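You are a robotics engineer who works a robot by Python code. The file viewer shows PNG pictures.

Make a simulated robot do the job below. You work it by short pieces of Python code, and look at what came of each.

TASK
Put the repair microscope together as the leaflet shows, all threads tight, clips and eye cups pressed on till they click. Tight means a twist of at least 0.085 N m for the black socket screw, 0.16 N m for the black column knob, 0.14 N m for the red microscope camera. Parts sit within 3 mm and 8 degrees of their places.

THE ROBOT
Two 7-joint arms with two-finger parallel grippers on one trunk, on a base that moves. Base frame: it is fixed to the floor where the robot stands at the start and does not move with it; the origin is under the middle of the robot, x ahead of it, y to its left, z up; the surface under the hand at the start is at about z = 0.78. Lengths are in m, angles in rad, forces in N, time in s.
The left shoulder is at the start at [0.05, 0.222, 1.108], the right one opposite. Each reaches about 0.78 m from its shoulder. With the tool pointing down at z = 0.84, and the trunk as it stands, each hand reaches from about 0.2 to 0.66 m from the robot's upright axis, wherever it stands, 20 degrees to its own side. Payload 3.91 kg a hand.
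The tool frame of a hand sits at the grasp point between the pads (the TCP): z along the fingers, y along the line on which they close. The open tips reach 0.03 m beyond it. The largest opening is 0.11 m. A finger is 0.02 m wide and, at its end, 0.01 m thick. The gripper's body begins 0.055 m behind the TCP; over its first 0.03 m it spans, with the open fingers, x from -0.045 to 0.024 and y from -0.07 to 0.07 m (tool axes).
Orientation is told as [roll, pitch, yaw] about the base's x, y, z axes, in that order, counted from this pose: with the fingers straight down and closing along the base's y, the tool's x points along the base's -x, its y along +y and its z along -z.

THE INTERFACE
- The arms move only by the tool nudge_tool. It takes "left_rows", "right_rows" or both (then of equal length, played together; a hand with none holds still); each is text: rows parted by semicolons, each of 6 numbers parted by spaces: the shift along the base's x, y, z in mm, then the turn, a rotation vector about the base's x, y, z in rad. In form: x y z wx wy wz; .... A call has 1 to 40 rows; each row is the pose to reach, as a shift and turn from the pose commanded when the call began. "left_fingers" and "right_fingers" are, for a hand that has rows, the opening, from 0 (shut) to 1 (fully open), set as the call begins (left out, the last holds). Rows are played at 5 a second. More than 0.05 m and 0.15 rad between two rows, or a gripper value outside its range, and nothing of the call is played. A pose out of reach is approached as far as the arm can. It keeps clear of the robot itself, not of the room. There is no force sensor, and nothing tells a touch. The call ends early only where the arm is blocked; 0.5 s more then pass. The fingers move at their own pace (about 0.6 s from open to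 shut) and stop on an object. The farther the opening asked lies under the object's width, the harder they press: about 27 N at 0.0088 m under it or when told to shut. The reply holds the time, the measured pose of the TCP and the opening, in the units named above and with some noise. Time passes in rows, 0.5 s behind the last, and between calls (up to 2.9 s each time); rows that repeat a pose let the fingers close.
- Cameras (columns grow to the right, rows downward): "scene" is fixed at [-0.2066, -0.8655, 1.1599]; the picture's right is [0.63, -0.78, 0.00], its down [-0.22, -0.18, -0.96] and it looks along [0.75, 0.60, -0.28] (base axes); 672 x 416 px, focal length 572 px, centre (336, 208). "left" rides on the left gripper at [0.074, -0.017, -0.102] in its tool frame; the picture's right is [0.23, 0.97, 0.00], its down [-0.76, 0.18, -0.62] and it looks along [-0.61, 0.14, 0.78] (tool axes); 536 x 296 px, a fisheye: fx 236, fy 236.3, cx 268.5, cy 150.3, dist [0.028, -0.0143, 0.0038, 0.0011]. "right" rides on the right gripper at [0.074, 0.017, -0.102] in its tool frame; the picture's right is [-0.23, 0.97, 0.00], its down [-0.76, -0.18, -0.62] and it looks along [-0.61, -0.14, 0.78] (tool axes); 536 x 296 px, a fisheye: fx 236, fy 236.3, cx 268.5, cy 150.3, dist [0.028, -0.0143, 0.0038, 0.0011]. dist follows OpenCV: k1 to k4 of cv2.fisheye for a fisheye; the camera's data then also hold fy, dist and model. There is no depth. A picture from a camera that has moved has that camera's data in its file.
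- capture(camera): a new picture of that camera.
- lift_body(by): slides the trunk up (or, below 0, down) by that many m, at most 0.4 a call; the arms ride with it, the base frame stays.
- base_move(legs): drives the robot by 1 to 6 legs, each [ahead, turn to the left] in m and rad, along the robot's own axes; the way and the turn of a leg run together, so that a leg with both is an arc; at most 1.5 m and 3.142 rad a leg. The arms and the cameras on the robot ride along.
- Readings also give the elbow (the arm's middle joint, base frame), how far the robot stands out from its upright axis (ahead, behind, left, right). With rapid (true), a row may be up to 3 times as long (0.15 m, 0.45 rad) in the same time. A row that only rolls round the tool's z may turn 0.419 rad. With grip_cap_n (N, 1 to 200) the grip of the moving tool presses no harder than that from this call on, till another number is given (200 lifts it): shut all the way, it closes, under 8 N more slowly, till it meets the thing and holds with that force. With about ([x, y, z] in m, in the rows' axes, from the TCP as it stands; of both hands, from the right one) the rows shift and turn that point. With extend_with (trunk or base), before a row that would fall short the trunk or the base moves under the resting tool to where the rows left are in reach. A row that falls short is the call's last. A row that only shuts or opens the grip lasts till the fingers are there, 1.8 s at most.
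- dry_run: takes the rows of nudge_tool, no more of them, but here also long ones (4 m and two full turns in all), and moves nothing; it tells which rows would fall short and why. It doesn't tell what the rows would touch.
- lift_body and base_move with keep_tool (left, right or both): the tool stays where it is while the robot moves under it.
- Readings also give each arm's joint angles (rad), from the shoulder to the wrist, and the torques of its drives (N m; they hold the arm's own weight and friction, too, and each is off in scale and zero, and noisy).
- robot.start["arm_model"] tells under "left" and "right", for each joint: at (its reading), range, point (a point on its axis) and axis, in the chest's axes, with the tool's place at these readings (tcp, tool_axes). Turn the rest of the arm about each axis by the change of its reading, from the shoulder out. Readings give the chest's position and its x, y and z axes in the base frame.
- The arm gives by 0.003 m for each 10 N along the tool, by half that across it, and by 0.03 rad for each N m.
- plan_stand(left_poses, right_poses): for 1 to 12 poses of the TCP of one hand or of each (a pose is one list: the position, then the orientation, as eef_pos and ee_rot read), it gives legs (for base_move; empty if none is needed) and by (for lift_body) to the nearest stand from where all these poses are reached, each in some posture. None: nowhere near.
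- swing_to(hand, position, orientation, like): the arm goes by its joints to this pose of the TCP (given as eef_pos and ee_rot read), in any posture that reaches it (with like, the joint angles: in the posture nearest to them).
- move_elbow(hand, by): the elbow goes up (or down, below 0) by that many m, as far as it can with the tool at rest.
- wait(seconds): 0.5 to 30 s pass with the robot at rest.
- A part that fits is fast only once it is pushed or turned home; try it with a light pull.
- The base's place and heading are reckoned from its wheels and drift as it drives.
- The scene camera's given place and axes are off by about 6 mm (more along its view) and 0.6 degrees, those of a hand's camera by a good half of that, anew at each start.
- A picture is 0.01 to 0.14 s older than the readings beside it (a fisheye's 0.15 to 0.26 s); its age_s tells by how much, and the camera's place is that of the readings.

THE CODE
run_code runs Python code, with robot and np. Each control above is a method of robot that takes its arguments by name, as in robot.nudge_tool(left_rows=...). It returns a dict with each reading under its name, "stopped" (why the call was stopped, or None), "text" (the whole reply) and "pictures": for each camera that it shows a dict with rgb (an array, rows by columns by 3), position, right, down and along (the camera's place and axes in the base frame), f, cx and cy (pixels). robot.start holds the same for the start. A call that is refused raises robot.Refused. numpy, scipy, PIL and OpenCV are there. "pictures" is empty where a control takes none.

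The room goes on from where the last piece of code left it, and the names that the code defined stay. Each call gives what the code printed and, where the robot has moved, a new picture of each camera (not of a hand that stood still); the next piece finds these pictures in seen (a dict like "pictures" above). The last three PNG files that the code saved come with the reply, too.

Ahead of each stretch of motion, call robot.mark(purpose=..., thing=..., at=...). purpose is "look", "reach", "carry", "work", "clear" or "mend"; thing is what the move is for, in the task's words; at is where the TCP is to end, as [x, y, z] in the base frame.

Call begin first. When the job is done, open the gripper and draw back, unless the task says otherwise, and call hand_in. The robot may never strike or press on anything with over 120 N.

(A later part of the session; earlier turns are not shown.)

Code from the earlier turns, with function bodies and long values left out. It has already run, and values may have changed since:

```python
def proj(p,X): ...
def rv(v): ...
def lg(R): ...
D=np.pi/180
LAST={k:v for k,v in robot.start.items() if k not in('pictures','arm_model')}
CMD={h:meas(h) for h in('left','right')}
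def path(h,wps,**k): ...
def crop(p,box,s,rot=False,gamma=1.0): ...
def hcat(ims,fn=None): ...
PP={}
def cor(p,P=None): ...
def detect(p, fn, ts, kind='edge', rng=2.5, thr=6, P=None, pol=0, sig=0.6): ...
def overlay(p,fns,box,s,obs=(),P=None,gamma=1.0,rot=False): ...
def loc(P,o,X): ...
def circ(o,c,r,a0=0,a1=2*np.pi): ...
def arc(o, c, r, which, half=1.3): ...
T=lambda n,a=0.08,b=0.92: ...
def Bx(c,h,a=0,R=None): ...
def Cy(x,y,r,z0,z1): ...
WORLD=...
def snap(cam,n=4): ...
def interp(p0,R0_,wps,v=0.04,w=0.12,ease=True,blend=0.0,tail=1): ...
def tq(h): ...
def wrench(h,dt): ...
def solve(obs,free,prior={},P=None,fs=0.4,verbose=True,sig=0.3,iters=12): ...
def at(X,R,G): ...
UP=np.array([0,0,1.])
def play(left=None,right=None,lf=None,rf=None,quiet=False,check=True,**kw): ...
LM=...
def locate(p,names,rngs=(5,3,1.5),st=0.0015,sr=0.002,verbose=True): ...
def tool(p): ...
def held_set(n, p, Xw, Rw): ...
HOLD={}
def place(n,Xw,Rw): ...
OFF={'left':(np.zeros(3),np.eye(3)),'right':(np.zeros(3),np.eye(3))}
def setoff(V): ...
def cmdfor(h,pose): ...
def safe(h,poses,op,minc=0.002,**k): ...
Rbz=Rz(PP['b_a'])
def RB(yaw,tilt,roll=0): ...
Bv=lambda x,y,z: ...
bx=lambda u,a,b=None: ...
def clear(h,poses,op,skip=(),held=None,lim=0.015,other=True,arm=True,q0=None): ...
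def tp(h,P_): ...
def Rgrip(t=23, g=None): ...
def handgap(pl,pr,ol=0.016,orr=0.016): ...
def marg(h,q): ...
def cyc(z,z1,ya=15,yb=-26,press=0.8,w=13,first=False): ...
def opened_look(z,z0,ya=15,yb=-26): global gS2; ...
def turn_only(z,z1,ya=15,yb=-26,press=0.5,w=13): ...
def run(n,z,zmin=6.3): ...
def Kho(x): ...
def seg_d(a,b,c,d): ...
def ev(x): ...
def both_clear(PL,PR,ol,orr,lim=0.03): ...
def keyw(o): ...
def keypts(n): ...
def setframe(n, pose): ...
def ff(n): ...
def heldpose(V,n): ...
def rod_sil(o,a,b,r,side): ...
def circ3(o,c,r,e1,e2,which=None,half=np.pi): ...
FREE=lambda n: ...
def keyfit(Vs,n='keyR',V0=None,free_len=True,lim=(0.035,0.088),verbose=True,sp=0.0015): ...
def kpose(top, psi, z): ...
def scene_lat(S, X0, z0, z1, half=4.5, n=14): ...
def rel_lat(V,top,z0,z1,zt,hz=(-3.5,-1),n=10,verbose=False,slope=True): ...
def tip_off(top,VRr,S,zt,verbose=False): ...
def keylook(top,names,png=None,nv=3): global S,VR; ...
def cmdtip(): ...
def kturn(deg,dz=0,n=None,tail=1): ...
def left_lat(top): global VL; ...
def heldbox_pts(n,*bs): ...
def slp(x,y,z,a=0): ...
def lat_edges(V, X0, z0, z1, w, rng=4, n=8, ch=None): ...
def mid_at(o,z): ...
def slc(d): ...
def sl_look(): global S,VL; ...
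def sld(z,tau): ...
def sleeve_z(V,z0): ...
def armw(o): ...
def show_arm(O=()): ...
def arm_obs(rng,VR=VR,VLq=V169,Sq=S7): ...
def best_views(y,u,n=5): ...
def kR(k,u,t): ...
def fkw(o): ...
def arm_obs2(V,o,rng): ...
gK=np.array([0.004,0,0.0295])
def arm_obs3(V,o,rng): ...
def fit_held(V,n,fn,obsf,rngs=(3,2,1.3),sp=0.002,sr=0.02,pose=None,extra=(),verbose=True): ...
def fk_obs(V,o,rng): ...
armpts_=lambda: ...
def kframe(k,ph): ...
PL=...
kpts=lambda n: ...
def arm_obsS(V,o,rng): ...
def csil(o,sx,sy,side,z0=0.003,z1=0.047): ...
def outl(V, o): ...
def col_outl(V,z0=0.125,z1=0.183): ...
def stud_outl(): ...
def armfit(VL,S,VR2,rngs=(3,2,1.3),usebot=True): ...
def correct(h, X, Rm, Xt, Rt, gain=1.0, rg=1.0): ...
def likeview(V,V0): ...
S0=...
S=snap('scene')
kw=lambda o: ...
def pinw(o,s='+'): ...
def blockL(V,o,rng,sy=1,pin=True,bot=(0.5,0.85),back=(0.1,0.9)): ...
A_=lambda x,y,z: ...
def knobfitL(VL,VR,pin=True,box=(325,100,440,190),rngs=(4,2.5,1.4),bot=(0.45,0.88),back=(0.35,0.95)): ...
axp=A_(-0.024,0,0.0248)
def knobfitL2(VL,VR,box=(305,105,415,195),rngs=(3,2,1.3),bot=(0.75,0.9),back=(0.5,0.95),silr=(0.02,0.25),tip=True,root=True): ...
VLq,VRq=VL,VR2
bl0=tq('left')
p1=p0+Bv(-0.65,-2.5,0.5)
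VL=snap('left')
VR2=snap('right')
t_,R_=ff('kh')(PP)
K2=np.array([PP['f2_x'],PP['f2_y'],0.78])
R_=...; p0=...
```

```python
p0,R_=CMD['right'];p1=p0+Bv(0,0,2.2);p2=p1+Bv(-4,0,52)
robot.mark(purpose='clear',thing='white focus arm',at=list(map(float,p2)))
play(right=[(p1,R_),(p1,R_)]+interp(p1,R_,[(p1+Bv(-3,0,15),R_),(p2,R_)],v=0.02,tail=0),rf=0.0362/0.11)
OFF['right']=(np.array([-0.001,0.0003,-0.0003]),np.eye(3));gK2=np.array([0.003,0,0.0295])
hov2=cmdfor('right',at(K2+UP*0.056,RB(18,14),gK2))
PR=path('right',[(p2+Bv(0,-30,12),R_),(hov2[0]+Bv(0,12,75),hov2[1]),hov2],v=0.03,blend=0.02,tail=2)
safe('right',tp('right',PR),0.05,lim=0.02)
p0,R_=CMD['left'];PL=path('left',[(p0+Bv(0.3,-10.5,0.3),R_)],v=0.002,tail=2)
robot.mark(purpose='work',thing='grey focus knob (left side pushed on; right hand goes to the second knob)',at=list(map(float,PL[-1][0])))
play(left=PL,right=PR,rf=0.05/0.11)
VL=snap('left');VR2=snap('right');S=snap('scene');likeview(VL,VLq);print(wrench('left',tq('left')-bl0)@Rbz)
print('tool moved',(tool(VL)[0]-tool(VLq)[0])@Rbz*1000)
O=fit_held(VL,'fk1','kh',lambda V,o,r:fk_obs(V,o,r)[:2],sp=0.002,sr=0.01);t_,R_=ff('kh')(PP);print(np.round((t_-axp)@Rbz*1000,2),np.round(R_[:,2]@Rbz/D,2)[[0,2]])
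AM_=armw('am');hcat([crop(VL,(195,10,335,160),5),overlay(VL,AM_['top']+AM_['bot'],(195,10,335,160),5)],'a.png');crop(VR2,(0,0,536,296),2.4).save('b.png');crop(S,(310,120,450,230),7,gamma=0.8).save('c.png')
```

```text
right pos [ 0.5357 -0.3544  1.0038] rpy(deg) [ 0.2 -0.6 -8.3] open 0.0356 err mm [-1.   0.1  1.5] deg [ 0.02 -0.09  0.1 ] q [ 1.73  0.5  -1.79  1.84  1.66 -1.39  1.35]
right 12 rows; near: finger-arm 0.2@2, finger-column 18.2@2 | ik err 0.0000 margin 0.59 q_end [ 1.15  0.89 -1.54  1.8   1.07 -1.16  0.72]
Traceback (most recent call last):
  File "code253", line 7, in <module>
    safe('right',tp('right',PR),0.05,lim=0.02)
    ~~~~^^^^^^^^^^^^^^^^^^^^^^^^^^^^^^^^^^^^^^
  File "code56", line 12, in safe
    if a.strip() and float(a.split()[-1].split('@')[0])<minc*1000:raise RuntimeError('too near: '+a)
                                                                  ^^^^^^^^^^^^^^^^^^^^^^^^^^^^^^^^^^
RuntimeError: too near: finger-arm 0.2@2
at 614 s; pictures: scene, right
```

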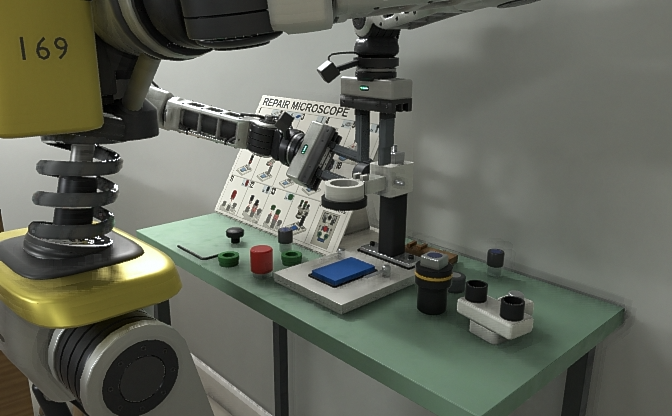

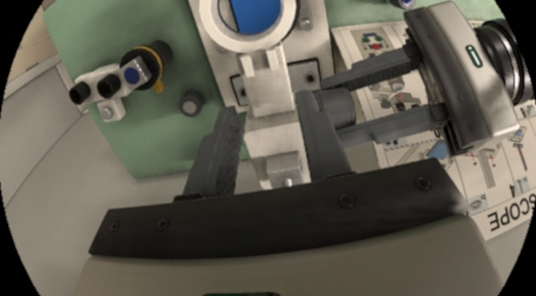

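```python
R_=CMD['right'][1]
PR=path('right',[(p2+Bv(-3,-35,14),R_),(p2+Bv(5,-95,10),rv(lg(hov2[1]@R_.T)*0.5)@R_),(hov2[0]+Bv(0,0,55),hov2[1]),hov2],v=0.03,blend=0.02,tail=2)
safe('right',tp('right',PR),0.05,lim=0.02,minc=0.005)
p0,R_=CMD['left'];PL=path('left',[(p0+Bv(0.3,-10.5,0.3),R_)],v=0.002,tail=2)
robot.mark(purpose='work',thing='grey focus knob (left side pushed on; right hand goes to the second knob)',at=list(map(float,PL[-1][0])))
play(left=PL,right=PR,rf=0.05/0.11)
VL=snap('left');VR2=snap('right');S=snap('scene');likeview(VL,VLq);print(wrench('left',tq('left')-bl0)@Rbz)
print('tool moved',(tool(VL)[0]-tool(VLq)[0])@Rbz*1000)
O=fit_held(VL,'fk1','kh',lambda V,o,r:fk_obs(V,o,r)[:2],sp=0.002,sr=0.01);t_,R_=ff('kh')(PP);print(np.round((t_-axp)@Rbz*1000,2),np.round(R_[:,2]@Rbz/D,2)[[0,2]])
AM_=armw('am');hcat([crop(VL,(195,10,335,160),5),overlay(VL,AM_['top']+AM_['bot'],(195,10,335,160),5)],'a.png');crop(VR2,(0,0,536,296),2.4).save('b.png');crop(S,(310,120,450,230),7,gamma=0.8).save('c.png')
```

```text
right 13 rows; near: finger-arm 14.3@0 | ik err 0.0000 margin 0.49 q_end [ 1.15  0.89 -1.53  1.8   1.07 -1.16  0.72]
left pos [ 0.568  -0.2985  0.9458] rpy(deg) [-76.1  31.9  15. ] open 0.0345 err mm [-1.5  1.2  0.9] deg [ 0.46  0.35 -0.21] q [ 0.9   0.7  -1.43  1.73 -0.6   0.27 -2.59]
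right pos [ 0.5693 -0.4949  0.8659] rpy(deg) [ -0.1 -14.1   9.6] open 0.0496 err mm [ 0.  -0.8  0.3] deg [-0.04 -0.1   0.01] q [ 1.49  0.85 -1.97  1.8   1.2  -0.96  0.82]
v276 left exact [ 0.5697 -0.2987  0.9467] rpy [-76.02  31.94  15.09] err mm [0.27 0.95 1.8 ] deg [ 0.51  0.39 -0.11] open 0.0345
v277 right exact [ 0.5679 -0.494   0.865 ] rpy [ -0.07 -14.13   9.75] err mm [-1.42  0.16 -0.6 ] deg [-0.04 -0.14  0.19] open 0.0496
[-4.6984  3.0422 -0.8   ]
tool moved [ -0.1545 -23.9754   1.0566]
n 36 mad px 0.14 kh_x=568.3(0.2) kh_y=-336.1(0.2) kh_z=940.6(0.2) kh_u=-6.7(6.5) kh_v=-5.1(5.3) kh_w=0.0(10.0)
fk1 in tool mm [ 5.94 -0.21 34.93]
[ 0.83 23.08  0.11] [-0.04  0.86]
at 616 s; pictures: scene, right, left, a.png, b.png, c.png
```

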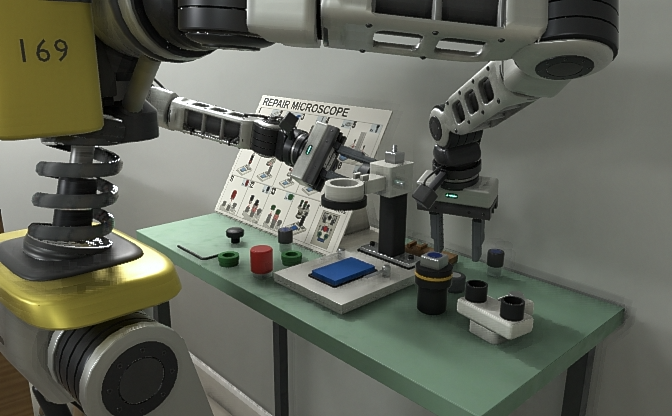

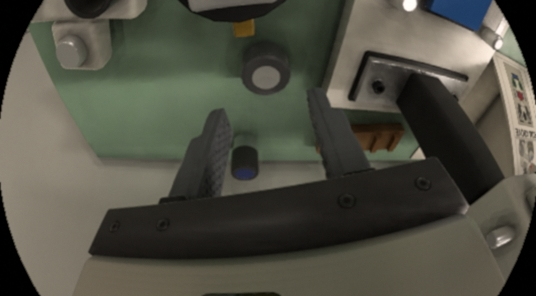

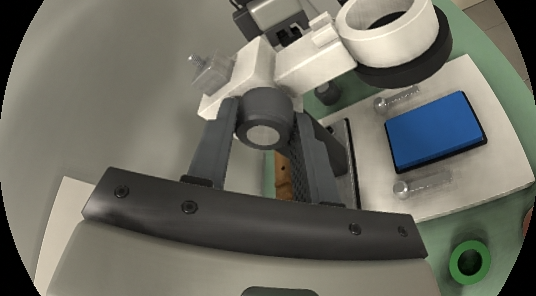

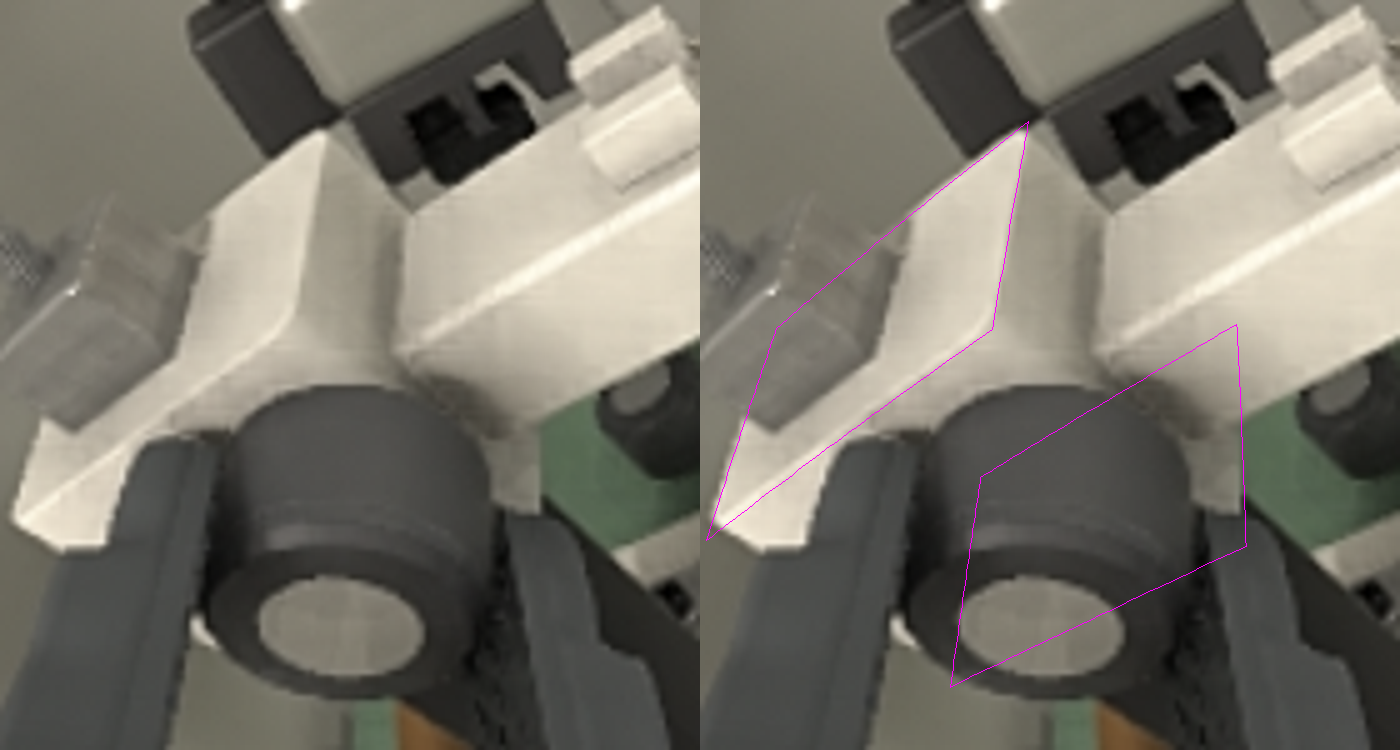

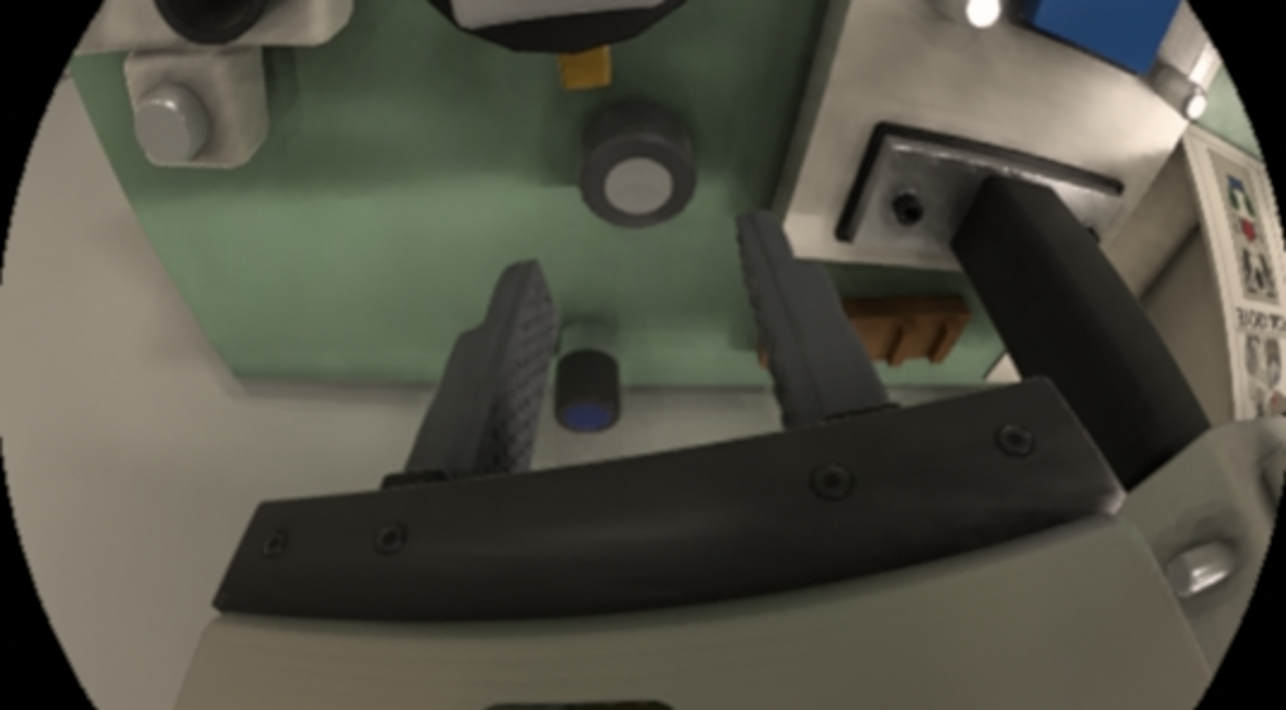

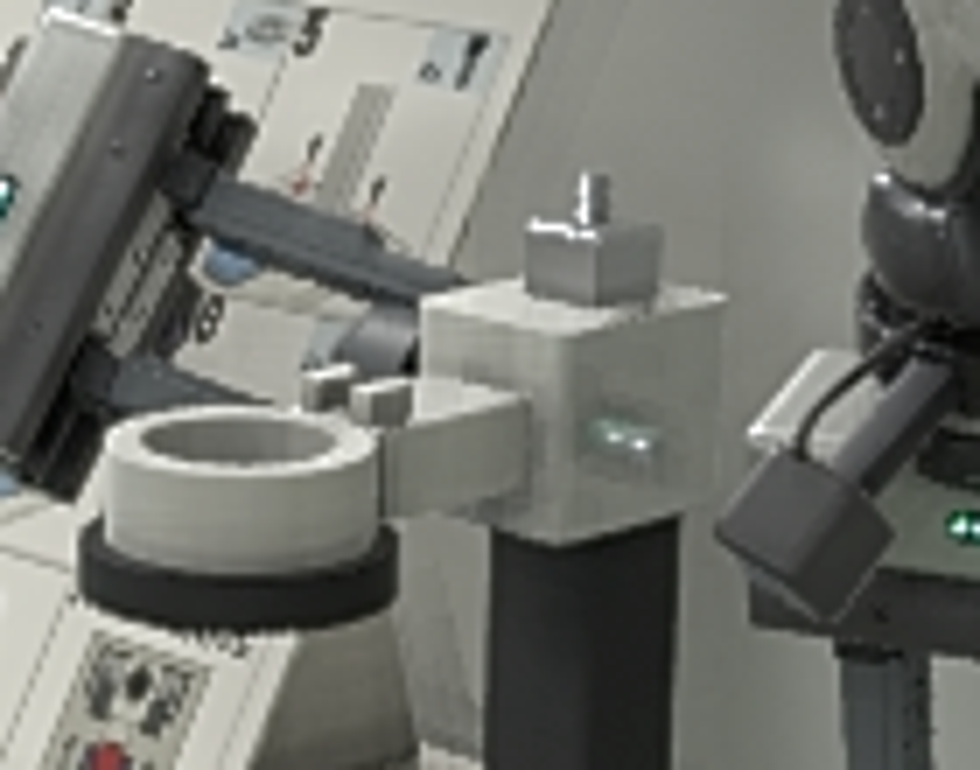

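```python
VLs=VL;VRk=VR2;locate(VRk,['base','fk2','eye2'])
PP.update(g2_x=PP['f2_x'],g2_y=PP['f2_y'],g2_z=0.78);KW=fkw('g2')
for rng in(3,2,1.2):
    O=[detect(VRk,KW['cap'][0],T(24,0,0.96),'edge',rng,4)]+[detect(VRk,f,T(8),'edge',rng,3) for f in KW['side']]+[detect(VRk,KW['bot'][0],T(14),'edge',rng,3)]
    solve(O,['g2_x','g2_y'],verbose=rng<1.5)
K2=loc(PP,'g2',[0,0,0]);setoff(VRk);print(OFF['right'][0]*1000)
pk=cmdfor('right',at(K2+UP*0.0052,RB(18,14),gK2))
PR=path('right',[(pk[0]+UP*0.025,pk[1]),pk],v=0.018,blend=0.008,tail=2);safe('right',tp('right',PR),0.05,skip=('fk2',))
p0,R_=CMD['left'];PL=path('left',[(p0+Bv(-0.5,-5.5,0),R_)],v=0.0015,tail=2)
robot.mark(purpose='work',thing='grey focus knob (left one pressed home; right hand reaches for the second)',at=list(map(float,PL[-1][0])))
play(left=PL,right=PR)
VL=snap('left');VR2=snap('right');likeview(VL,VLq);print(wrench('left',tq('left')-bl0)@Rbz)
print('tool moved',(tool(VL)[0]-tool(VLs)[0])@Rbz*1000)
O=fit_held(VL,'fk1','kh',lambda V,o,r:fk_obs(V,o,r)[:2],sp=0.002,sr=0.01);t_,R_=ff('kh')(PP);print(np.round((t_-axp)@Rbz*1000,2),np.round(R_[:,2]@Rbz/D,2)[[0,2]])
hcat([crop(VLs,(195,40,335,160),5),crop(VL,(195,40,335,160),5)],'a.png');likeview(VR2,VRk);u=proj(cor(VR2),K2+UP*0.012);overlay(VR2,[f for k in KW for f in KW[k]],bx(u,70),5).save('b.png')
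```

```text
n 76 mad px 0.23 v277_tx=1.0(0.2) v277_rx=4.2(1.0) v277_ty=-1.5(0.2) v277_ry=-0.7(1.5) v277_tz=-0.2(0.3) v277_rz=-1.2(0.8)
n 36 mad px 0.10 g2_x=571.9(0.1) g2_y=-493.2(0.1)
[-0.4155 -1.1152 -0.7103]
right 7 rows; near: finger-table 3.5@4, finger-base 14.4@3 | ik err 0.0000 margin 0.69 q_end [ 1.06  0.84 -1.57  1.7   1.   -1.06  0.72]
left pos [ 0.5683 -0.299   0.9457] rpy(deg) [-75.9  31.9  15.6] open 0.0345 err mm [0.1 6.  0.8] deg [0.66 0.35 0.29] q [ 0.91  0.7  -1.44  1.74 -0.6   0.25 -2.58]
right pos [ 0.5673 -0.4926  0.817 ] rpy(deg) [ -0.3 -13.6   9.7] open 0.0496 err mm [-0.9  0.2  1.7] deg [-0.2   0.19  0.17] q [ 1.38  0.79 -1.99  1.7   1.12 -0.88  0.85]
v279 left exact [ 0.5685 -0.2991  0.9466] rpy [-75.81  31.86  15.63] err mm [0.32 5.95 1.66] deg [0.7  0.36 0.32] open 0.0345
v280 right exact [ 0.5679 -0.4927  0.8166] rpy [ -0.29 -13.59   9.71] err mm [-0.32  0.12  1.35] deg [-0.14  0.19  0.22] open 0.0496
[-3.7936 10.5569 -3.1   ]
tool moved [-1.1906 -0.5453 -0.1415]
n 37 mad px 0.14 kh_x=567.6(0.2) kh_y=-336.6(0.2) kh_z=940.3(0.2) kh_u=-5.2(6.3) kh_v=-3.3(5.2) kh_w=-0.0(10.0)
fk1 in tool mm [ 5.74 -0.32 35.14]
[ 0.17 22.46 -0.22] [-0.8   0.93]
at 619 s; pictures: scene, right, a.png, b.png
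```

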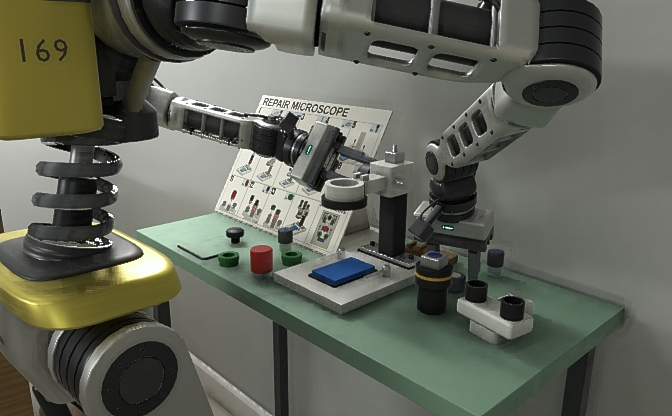

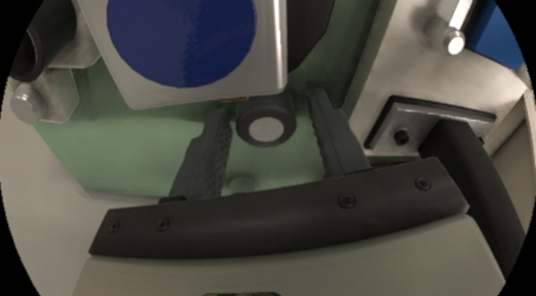

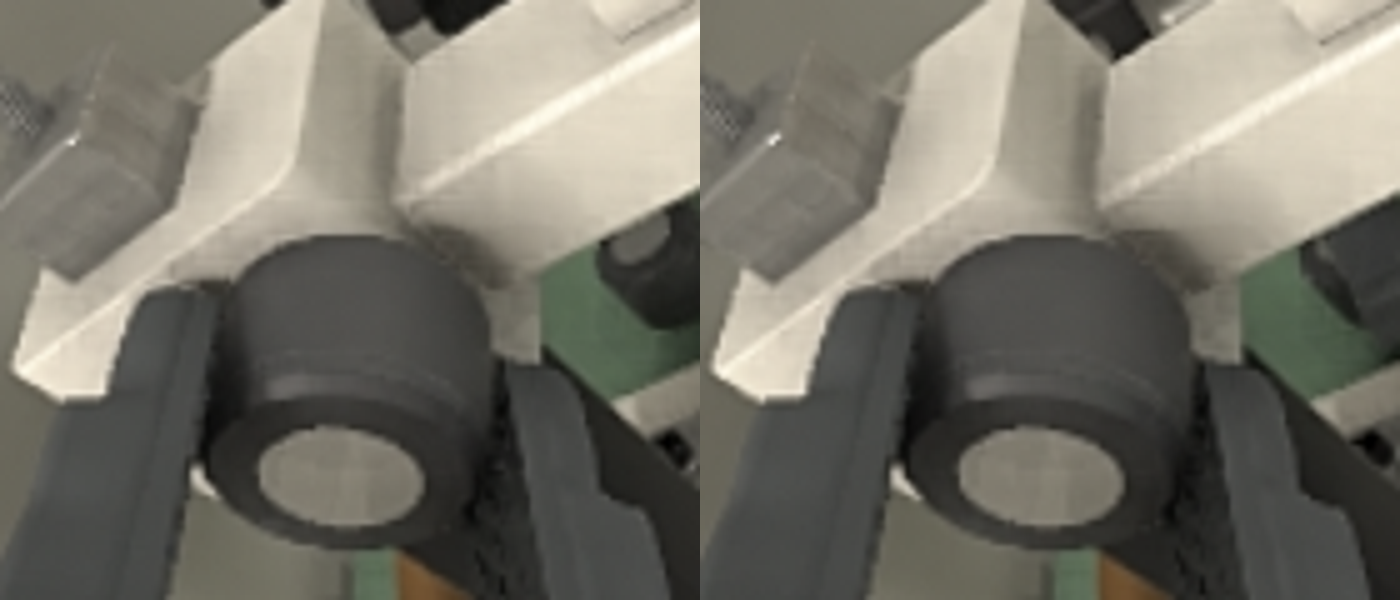

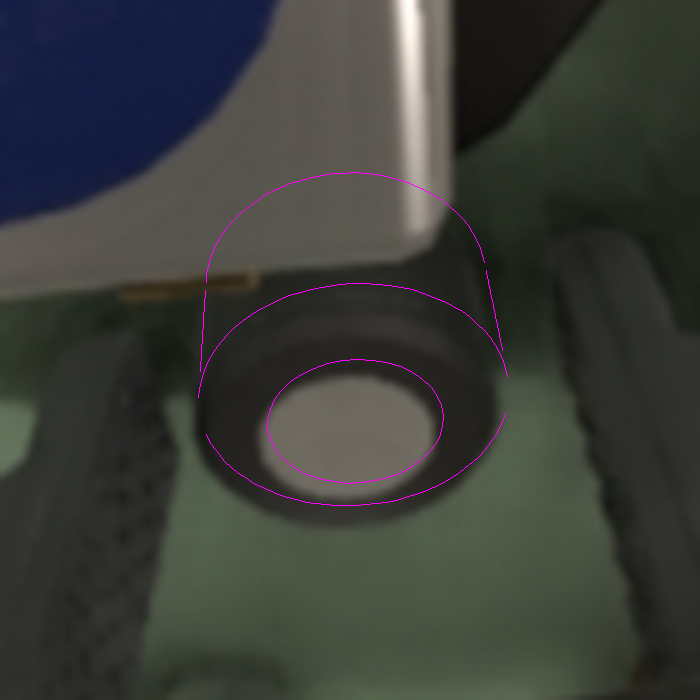

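```python
VLt=VL
p0,R_=CMD['left'];PL=path('left',[(p0+Bv(0.3,5.0+5.0,0),R_)],v=0.003,tail=2)
p0,R_=CMD['right'];PR=[(p0+Bv(0.8,-0.3,-1.2),R_)]
robot.mark(purpose='work',thing='grey focus knob (left one: light pull; right hand closes on the second)',at=list(map(float,PL[-1][0])))
play(left=PL,right=PR,rf=0,grip_cap_n=200)
VL=snap('left');VR2=snap('right');likeview(VL,VLq);print(wrench('left',tq('left')-bl0)@Rbz)
print('tool moved',(tool(VL)[0]-tool(VLs)[0])@Rbz*1000)
O=fit_held(VL,'fk1','kh',lambda V,o,r:fk_obs(V,o,r)[:2],sp=0.002,sr=0.01);t_,R_=ff('kh')(PP);print(np.round((t_-axp)@Rbz*1000,2),np.round(R_[:,2]@Rbz/D,2)[[0,2]])
hcat([crop(VLt,(195,40,335,160),5),crop(VL,(195,40,335,160),5)],'a.png');crop(VR2,(170,60,370,200),5,gamma=0.7).save('b.png')
```

```text
left pos [ 0.5691 -0.2946  0.9458] rpy(deg) [-76.   31.9  15.3] open 0.0345 err mm [-0.8  0.6  0.9] deg [0.57 0.32 0.07] q [ 0.89  0.71 -1.42  1.74 -0.6   0.27 -2.58]
right pos [ 0.5693 -0.4931  0.8167] rpy(deg) [ -0.3 -13.8   9.7] open 0.0353 err mm [0.4 0.1 2.6] deg [-0.11 -0.03  0.19] q [ 1.37  0.79 -1.98  1.7   1.12 -0.88  0.84]
v281 left exact [ 0.5698 -0.2951  0.9474] rpy [-75.93  31.75  15.3 ] err mm [-0.15  0.12  2.5 ] deg [0.63 0.23 0.05] open 0.0345
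v282 right exact [ 0.5682 -0.4934  0.8159] rpy [ -0.32 -13.83   9.81] err mm [-0.71 -0.2   1.87] deg [-0.13 -0.06  0.3 ] open 0.0353
[ 0.6376 -0.2085 -3.6   ]
tool moved [-0.4952  3.6111  0.7059]
n 38 mad px 0.12 kh_x=568.7(0.2) kh_y=-332.5(0.2) kh_z=941.2(0.2) kh_u=-0.6(6.2) kh_v=-0.2(5.1) kh_w=0.0(10.0)
fk1 in tool mm [ 5.8  -0.33 35.05]
[ 0.65 26.65  0.73] [-0.56  0.86]
at 620 s; pictures: scene, right, left, a.png, b.png
```

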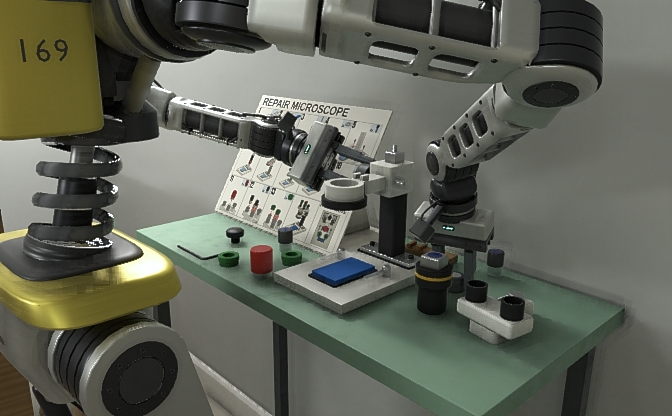

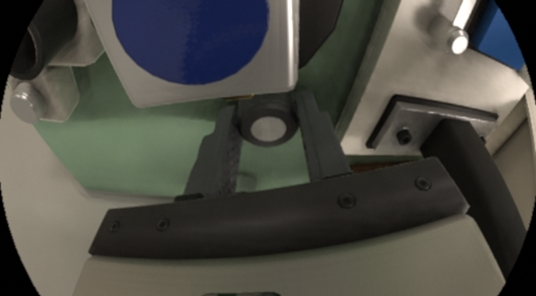

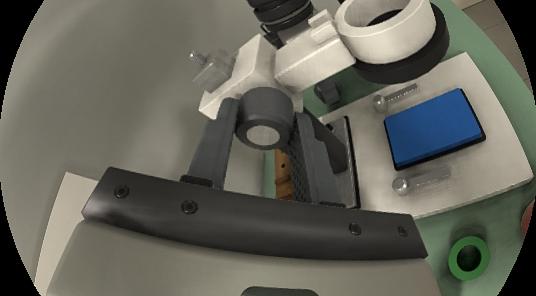

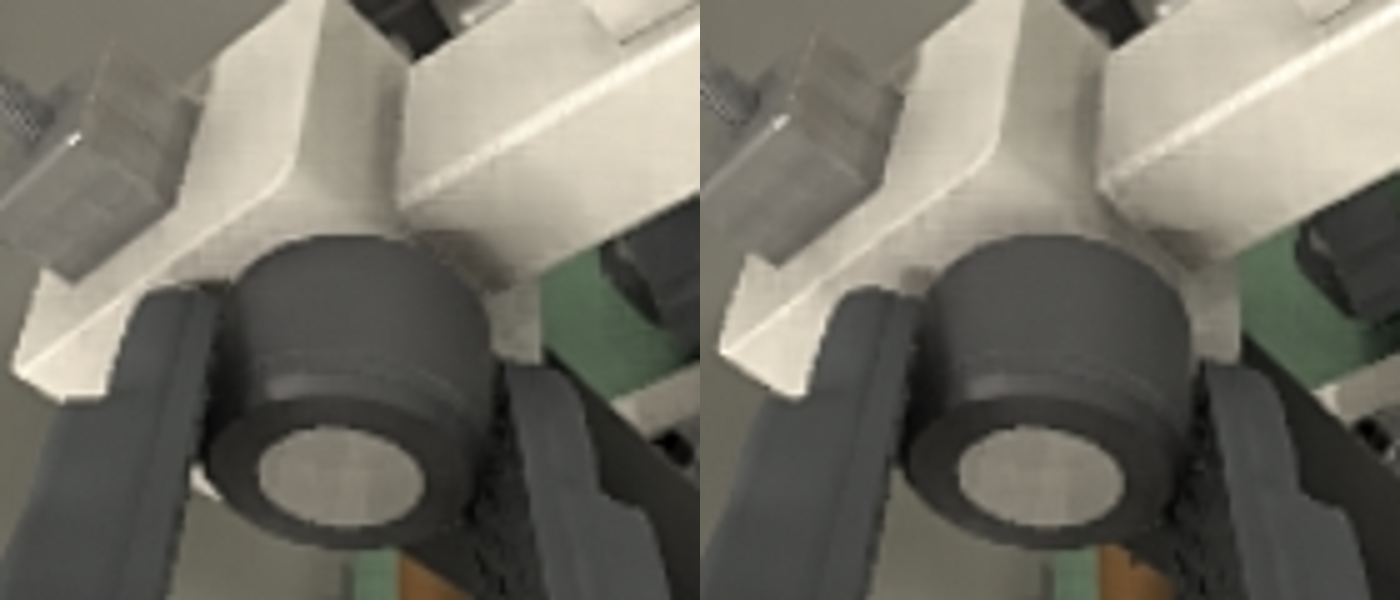

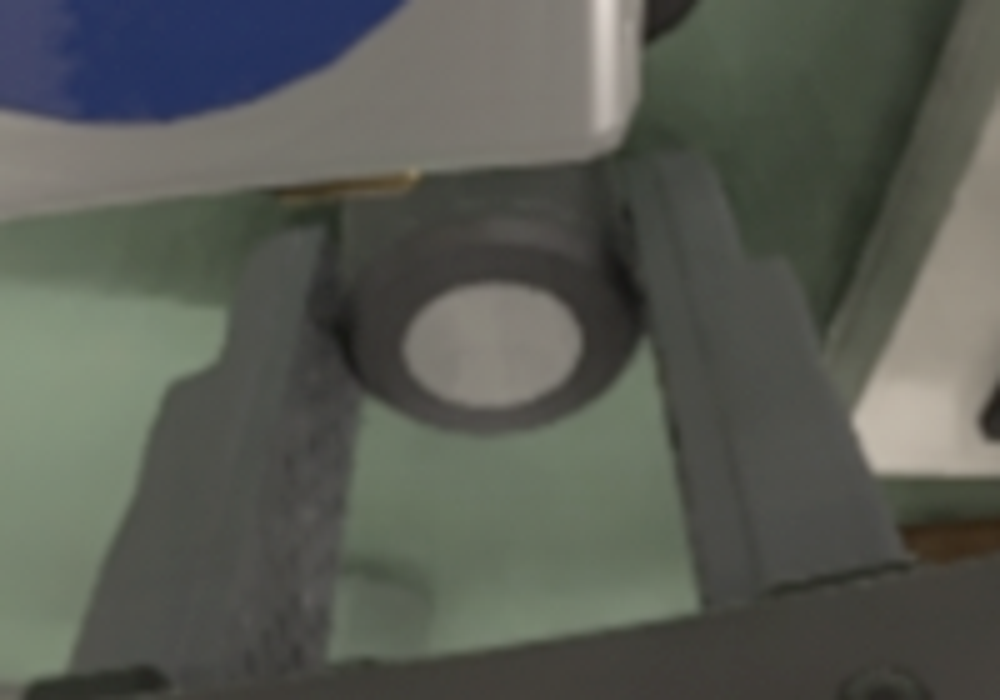

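```python
likeview(VR2,VRk);KW=fkw('g2');t_,R_=tool(VR2)
for rng in(5,3,1.5):solve([detect(VR2,KW['cap'][0],T(24,0,0.96),'edge',rng,3)],['g2_x','g2_y'],verbose=rng<2)
u_=RB(18,14)[:,2].copy();u_[2]=0;u_/=np.linalg.norm(u_);held_set('fk2',VR2,loc(PP,'g2',[0,0,0]),np.c_[u_,np.cross(UP,u_),UP]);print(HOLD['fk2'][0]*1000)
WORLD.pop('fk2',None);LM.pop('fk2',None)
WORLD['pins']=[Bx(A_(-0.024,0,0.0248),(0.004,0.042,0.004),PP['b_a'])]
wait2=cmdfor('right',place('fk2',axp+Bv(0,-68,0),kframe((0,-1,0),35)))
p0,R_=CMD['right']
PR=path('right',[(p0+Bv(2,0,45),R_),(p0+Bv(0,-12,100),rv(lg(wait2[1]@R_.T)*0.35)@R_),(wait2[0]+Bv(0,-25,2),wait2[1]),wait2],v=0.03,w=0.12,blend=0.02,tail=2)
safe('right',tp('right',PR),0.035,held=kpts('fk2'),lim=0.02,skip=('table',))
p0,R_=CMD['left'];PL=path('left',[(p0+Bv(0,-12.5,-0.8),R_)],v=0.002,tail=2);both_clear(PL,PR,0.035,0.035)
robot.mark(purpose='carry',thing='grey focus knob (right hand); left knob pressed home again',at=list(map(float,wait2[0])))
play(left=PL,right=PR)
VL=snap('left');VR2=snap('right');S=snap('scene');likeview(VL,VLq);likeview(S,S0);print(wrench('left',tq('left')-bl0)@Rbz)
print('tool moved',(tool(VL)[0]-tool(VLs)[0])@Rbz*1000)
O=fit_held(VL,'fk1','kh',lambda V,o,r:fk_obs(V,o,r)[:2],sp=0.002,sr=0.01);t_,R_=ff('kh')(PP);print(np.round((t_-axp)@Rbz*1000,2),np.round(R_[:,2]@Rbz/D,2)[[0,2]])
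hcat([crop(VLt,(195,40,335,160),5),crop(VL,(195,40,335,160),5)],'a.png');crop(VR2,(120,0,420,170),4).save('b.png');crop(S,(340,130,480,230),7,gamma=0.8).save('c.png')
```

```text
n 24 mad px 0.24 g2_x=573.9(0.1) g2_y=-493.8(0.1)
[ 3.9601  0.1324 35.9244]
right 21 rows; near:  | ik err 0.0000 margin 0.53 q_end [ 0.13  0.65 -0.17  1.62  2.06 -1.18  0.72]
two arms: hands 92@18, Lhand-Rarm 141@0, Rhand-Larm 264@20, arms 301@0
left pos [ 0.5698 -0.2996  0.946 ] rpy(deg) [-76.3  31.9  15.4] open 0.0345 err mm [1.7 7.9 1.9] deg [0.27 0.3  0.36] q [ 0.88  0.69 -1.42  1.73 -0.61  0.26 -2.59]
right pos [ 0.5451 -0.4595  0.9441] rpy(deg) [ 80.   33.6 -25.6] open 0.0353 err mm [-0.2  0.3  0.2] deg [-0.13 -0.15 -0.03] q [ 0.53  1.06 -0.98  1.62  2.77 -0.84  0.28]
v283 left exact [ 0.5688 -0.2992  0.9455] rpy [-76.32  31.96  15.34] err mm [0.69 8.38 1.4 ] deg [0.26 0.35 0.3 ] open 0.0345
v284 right exact [ 0.5456 -0.4586  0.9443] rpy [ 80.18  33.56 -25.56] err mm [0.28 1.19 0.44] deg [-0.04 -0.22 -0.05] open 0.0353
[-6.0165 15.9891  0.1   ]
tool moved [-0.8827 -0.5931 -1.2035]
n 36 mad px 0.15 kh_x=567.7(0.2) kh_y=-336.6(0.2) kh_z=939.6(0.2) kh_u=0.3(6.5) kh_v=1.1(5.2) kh_w=0.0(10.0)
fk1 in tool mm [ 5.88 -0.33 34.94]
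[ 0.31 22.52 -0.88] [-0.75  0.45]
at 625 s; pictures: scene, right, left, a.png, b.png, c.png
```

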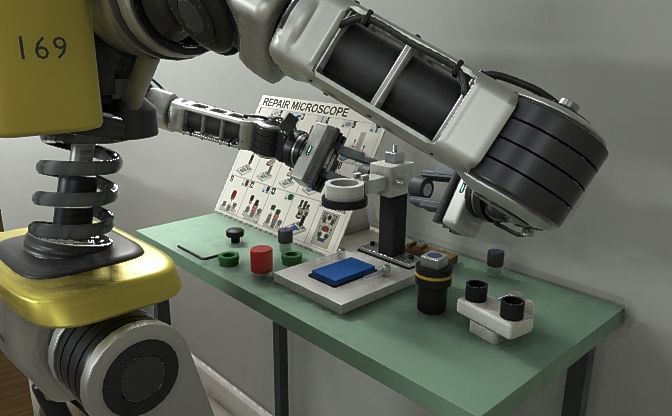

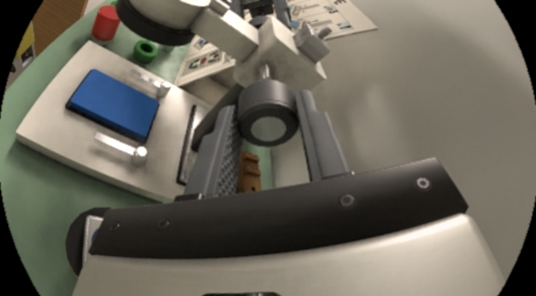

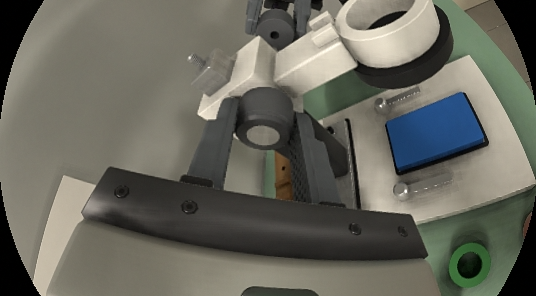

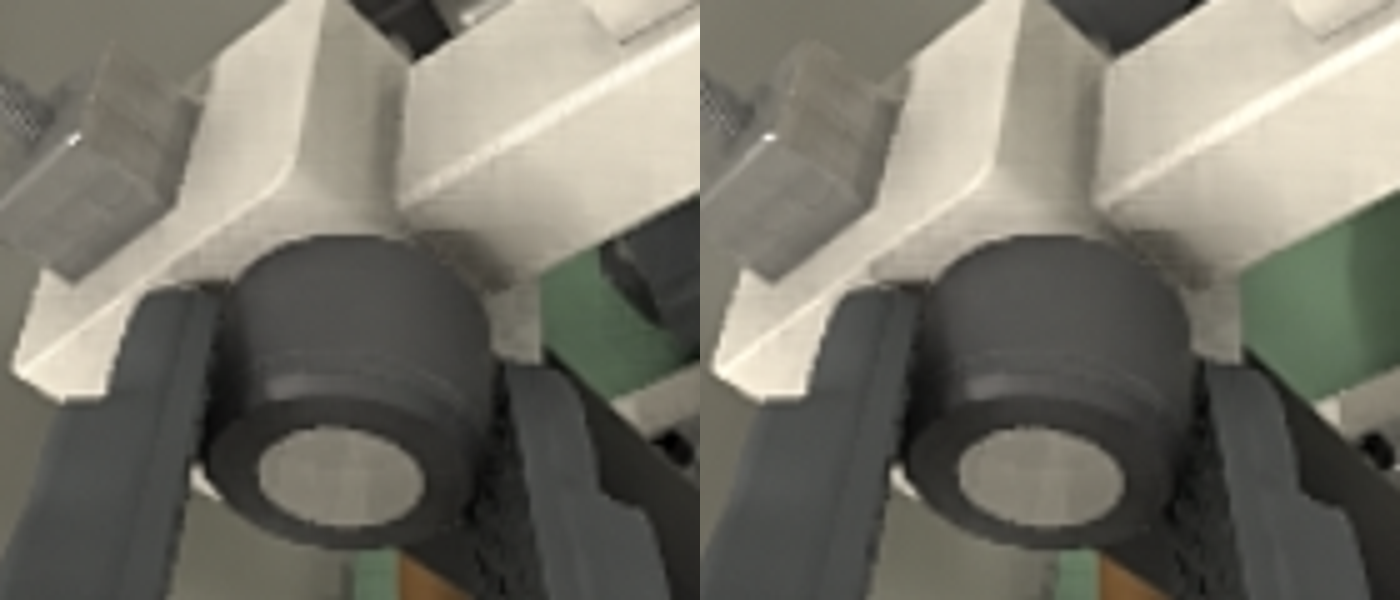

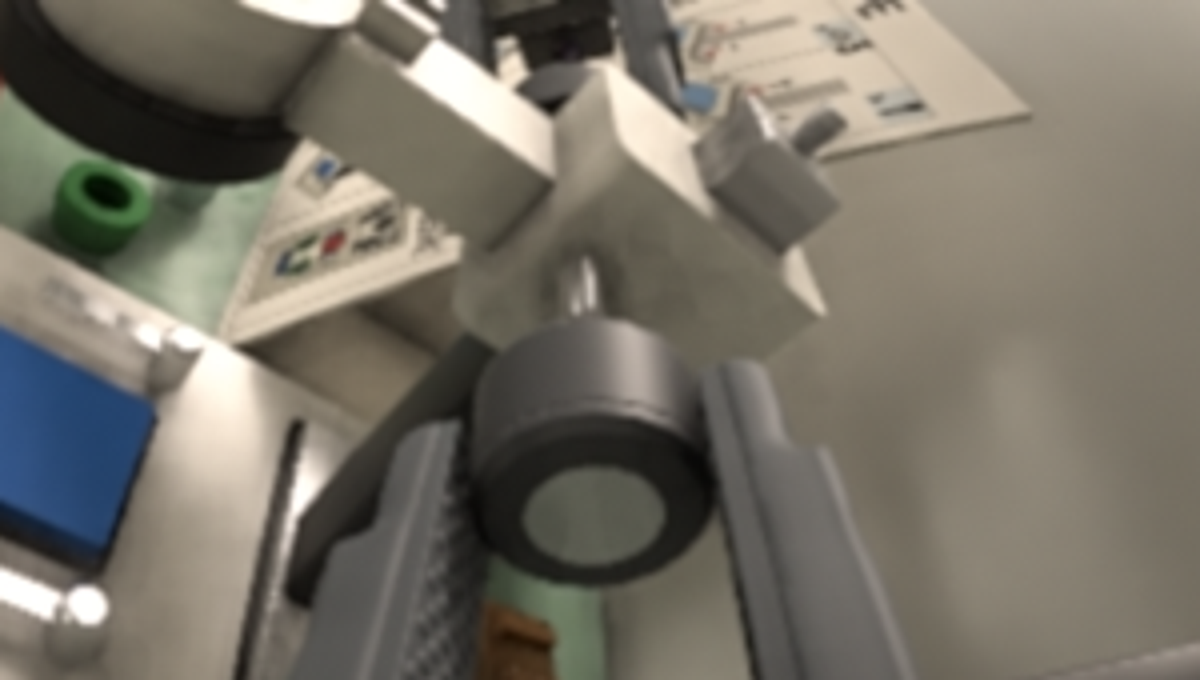

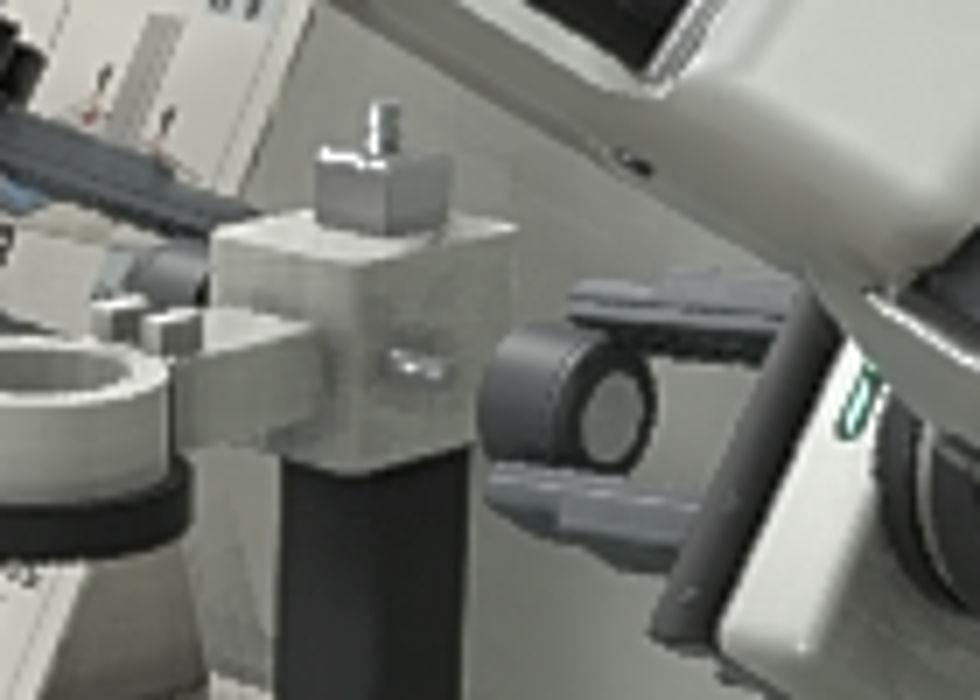

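```python
def am_obs(V,rng,spec):
    AH=armw('am');O=[];e=lambda f,n,a=0.1,b=0.9,thr=3:O.append(detect(V,f,T(n,a,b),'edge',rng,thr))
    for k,a in spec:
        if k=='top':e(AH['top'][a[0]],10,*a[1:])
        if k=='bot':e(AH['bot'][a[0]],8,*a[1:])
        if k=='corner':e(csil('am',*a[:3]),10,*a[3:])
        if k=='light':e(arc('am',('-a_L',0,0),'a_rl','near',1.3),14,*a);e(arc('am',('-a_L',0,'a_zl'),'a_ro','near',1.2),12,*a)
        if k=='ring':e(circ('am',('-a_L',0,'a_zr'),'a_ri'),24,0,0.96)
        if k=='neck':e(AH['neck'][a[0]],8,*a[1:])
        if k=='pin':W_=pinw('am',a[0]);e(W_['sil'][0],4,*a[1:],thr=2);e(W_['sil'][1],4,*a[1:],thr=2);e(W_['root'],6,thr=2)
    return O
def amw(): 
    AH=armw('am');return AH['top']+AH['bot']+AH['neck']+AH['ring']+AH['light']+pinw('am','-')['sil']+[pinw('am','-')['root'],pinw('am','-')['face']]
locate(VR2,['base','mat','cup2','red'])
setframe('kh',heldpose(VR2,'fk2'));KH=fkw(ff('kh'));khw=[f for k in KH for f in KH[k]]+kw(ff('kh'))[:2]
overlay(VR2,amw()+khw+outl(VR2,'am'),(120,0,360,160),5).save('a.png');overlay(VL,amw()+khw,(190,0,460,130),5).save('b.png');overlay(S,amw()+khw,(320,150,450,215),10).save('c.png')
```

```text
n 120 mad px 0.40 v284_tx=-1.7(0.4) v284_rx=0.8(1.0) v284_ty=-1.1(0.2) v284_ry=-1.8(1.3) v284_tz=-0.8(0.3) v284_rz=-2.2(0.9)
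at 625 s; pictures: a.png, b.png, c.png
```

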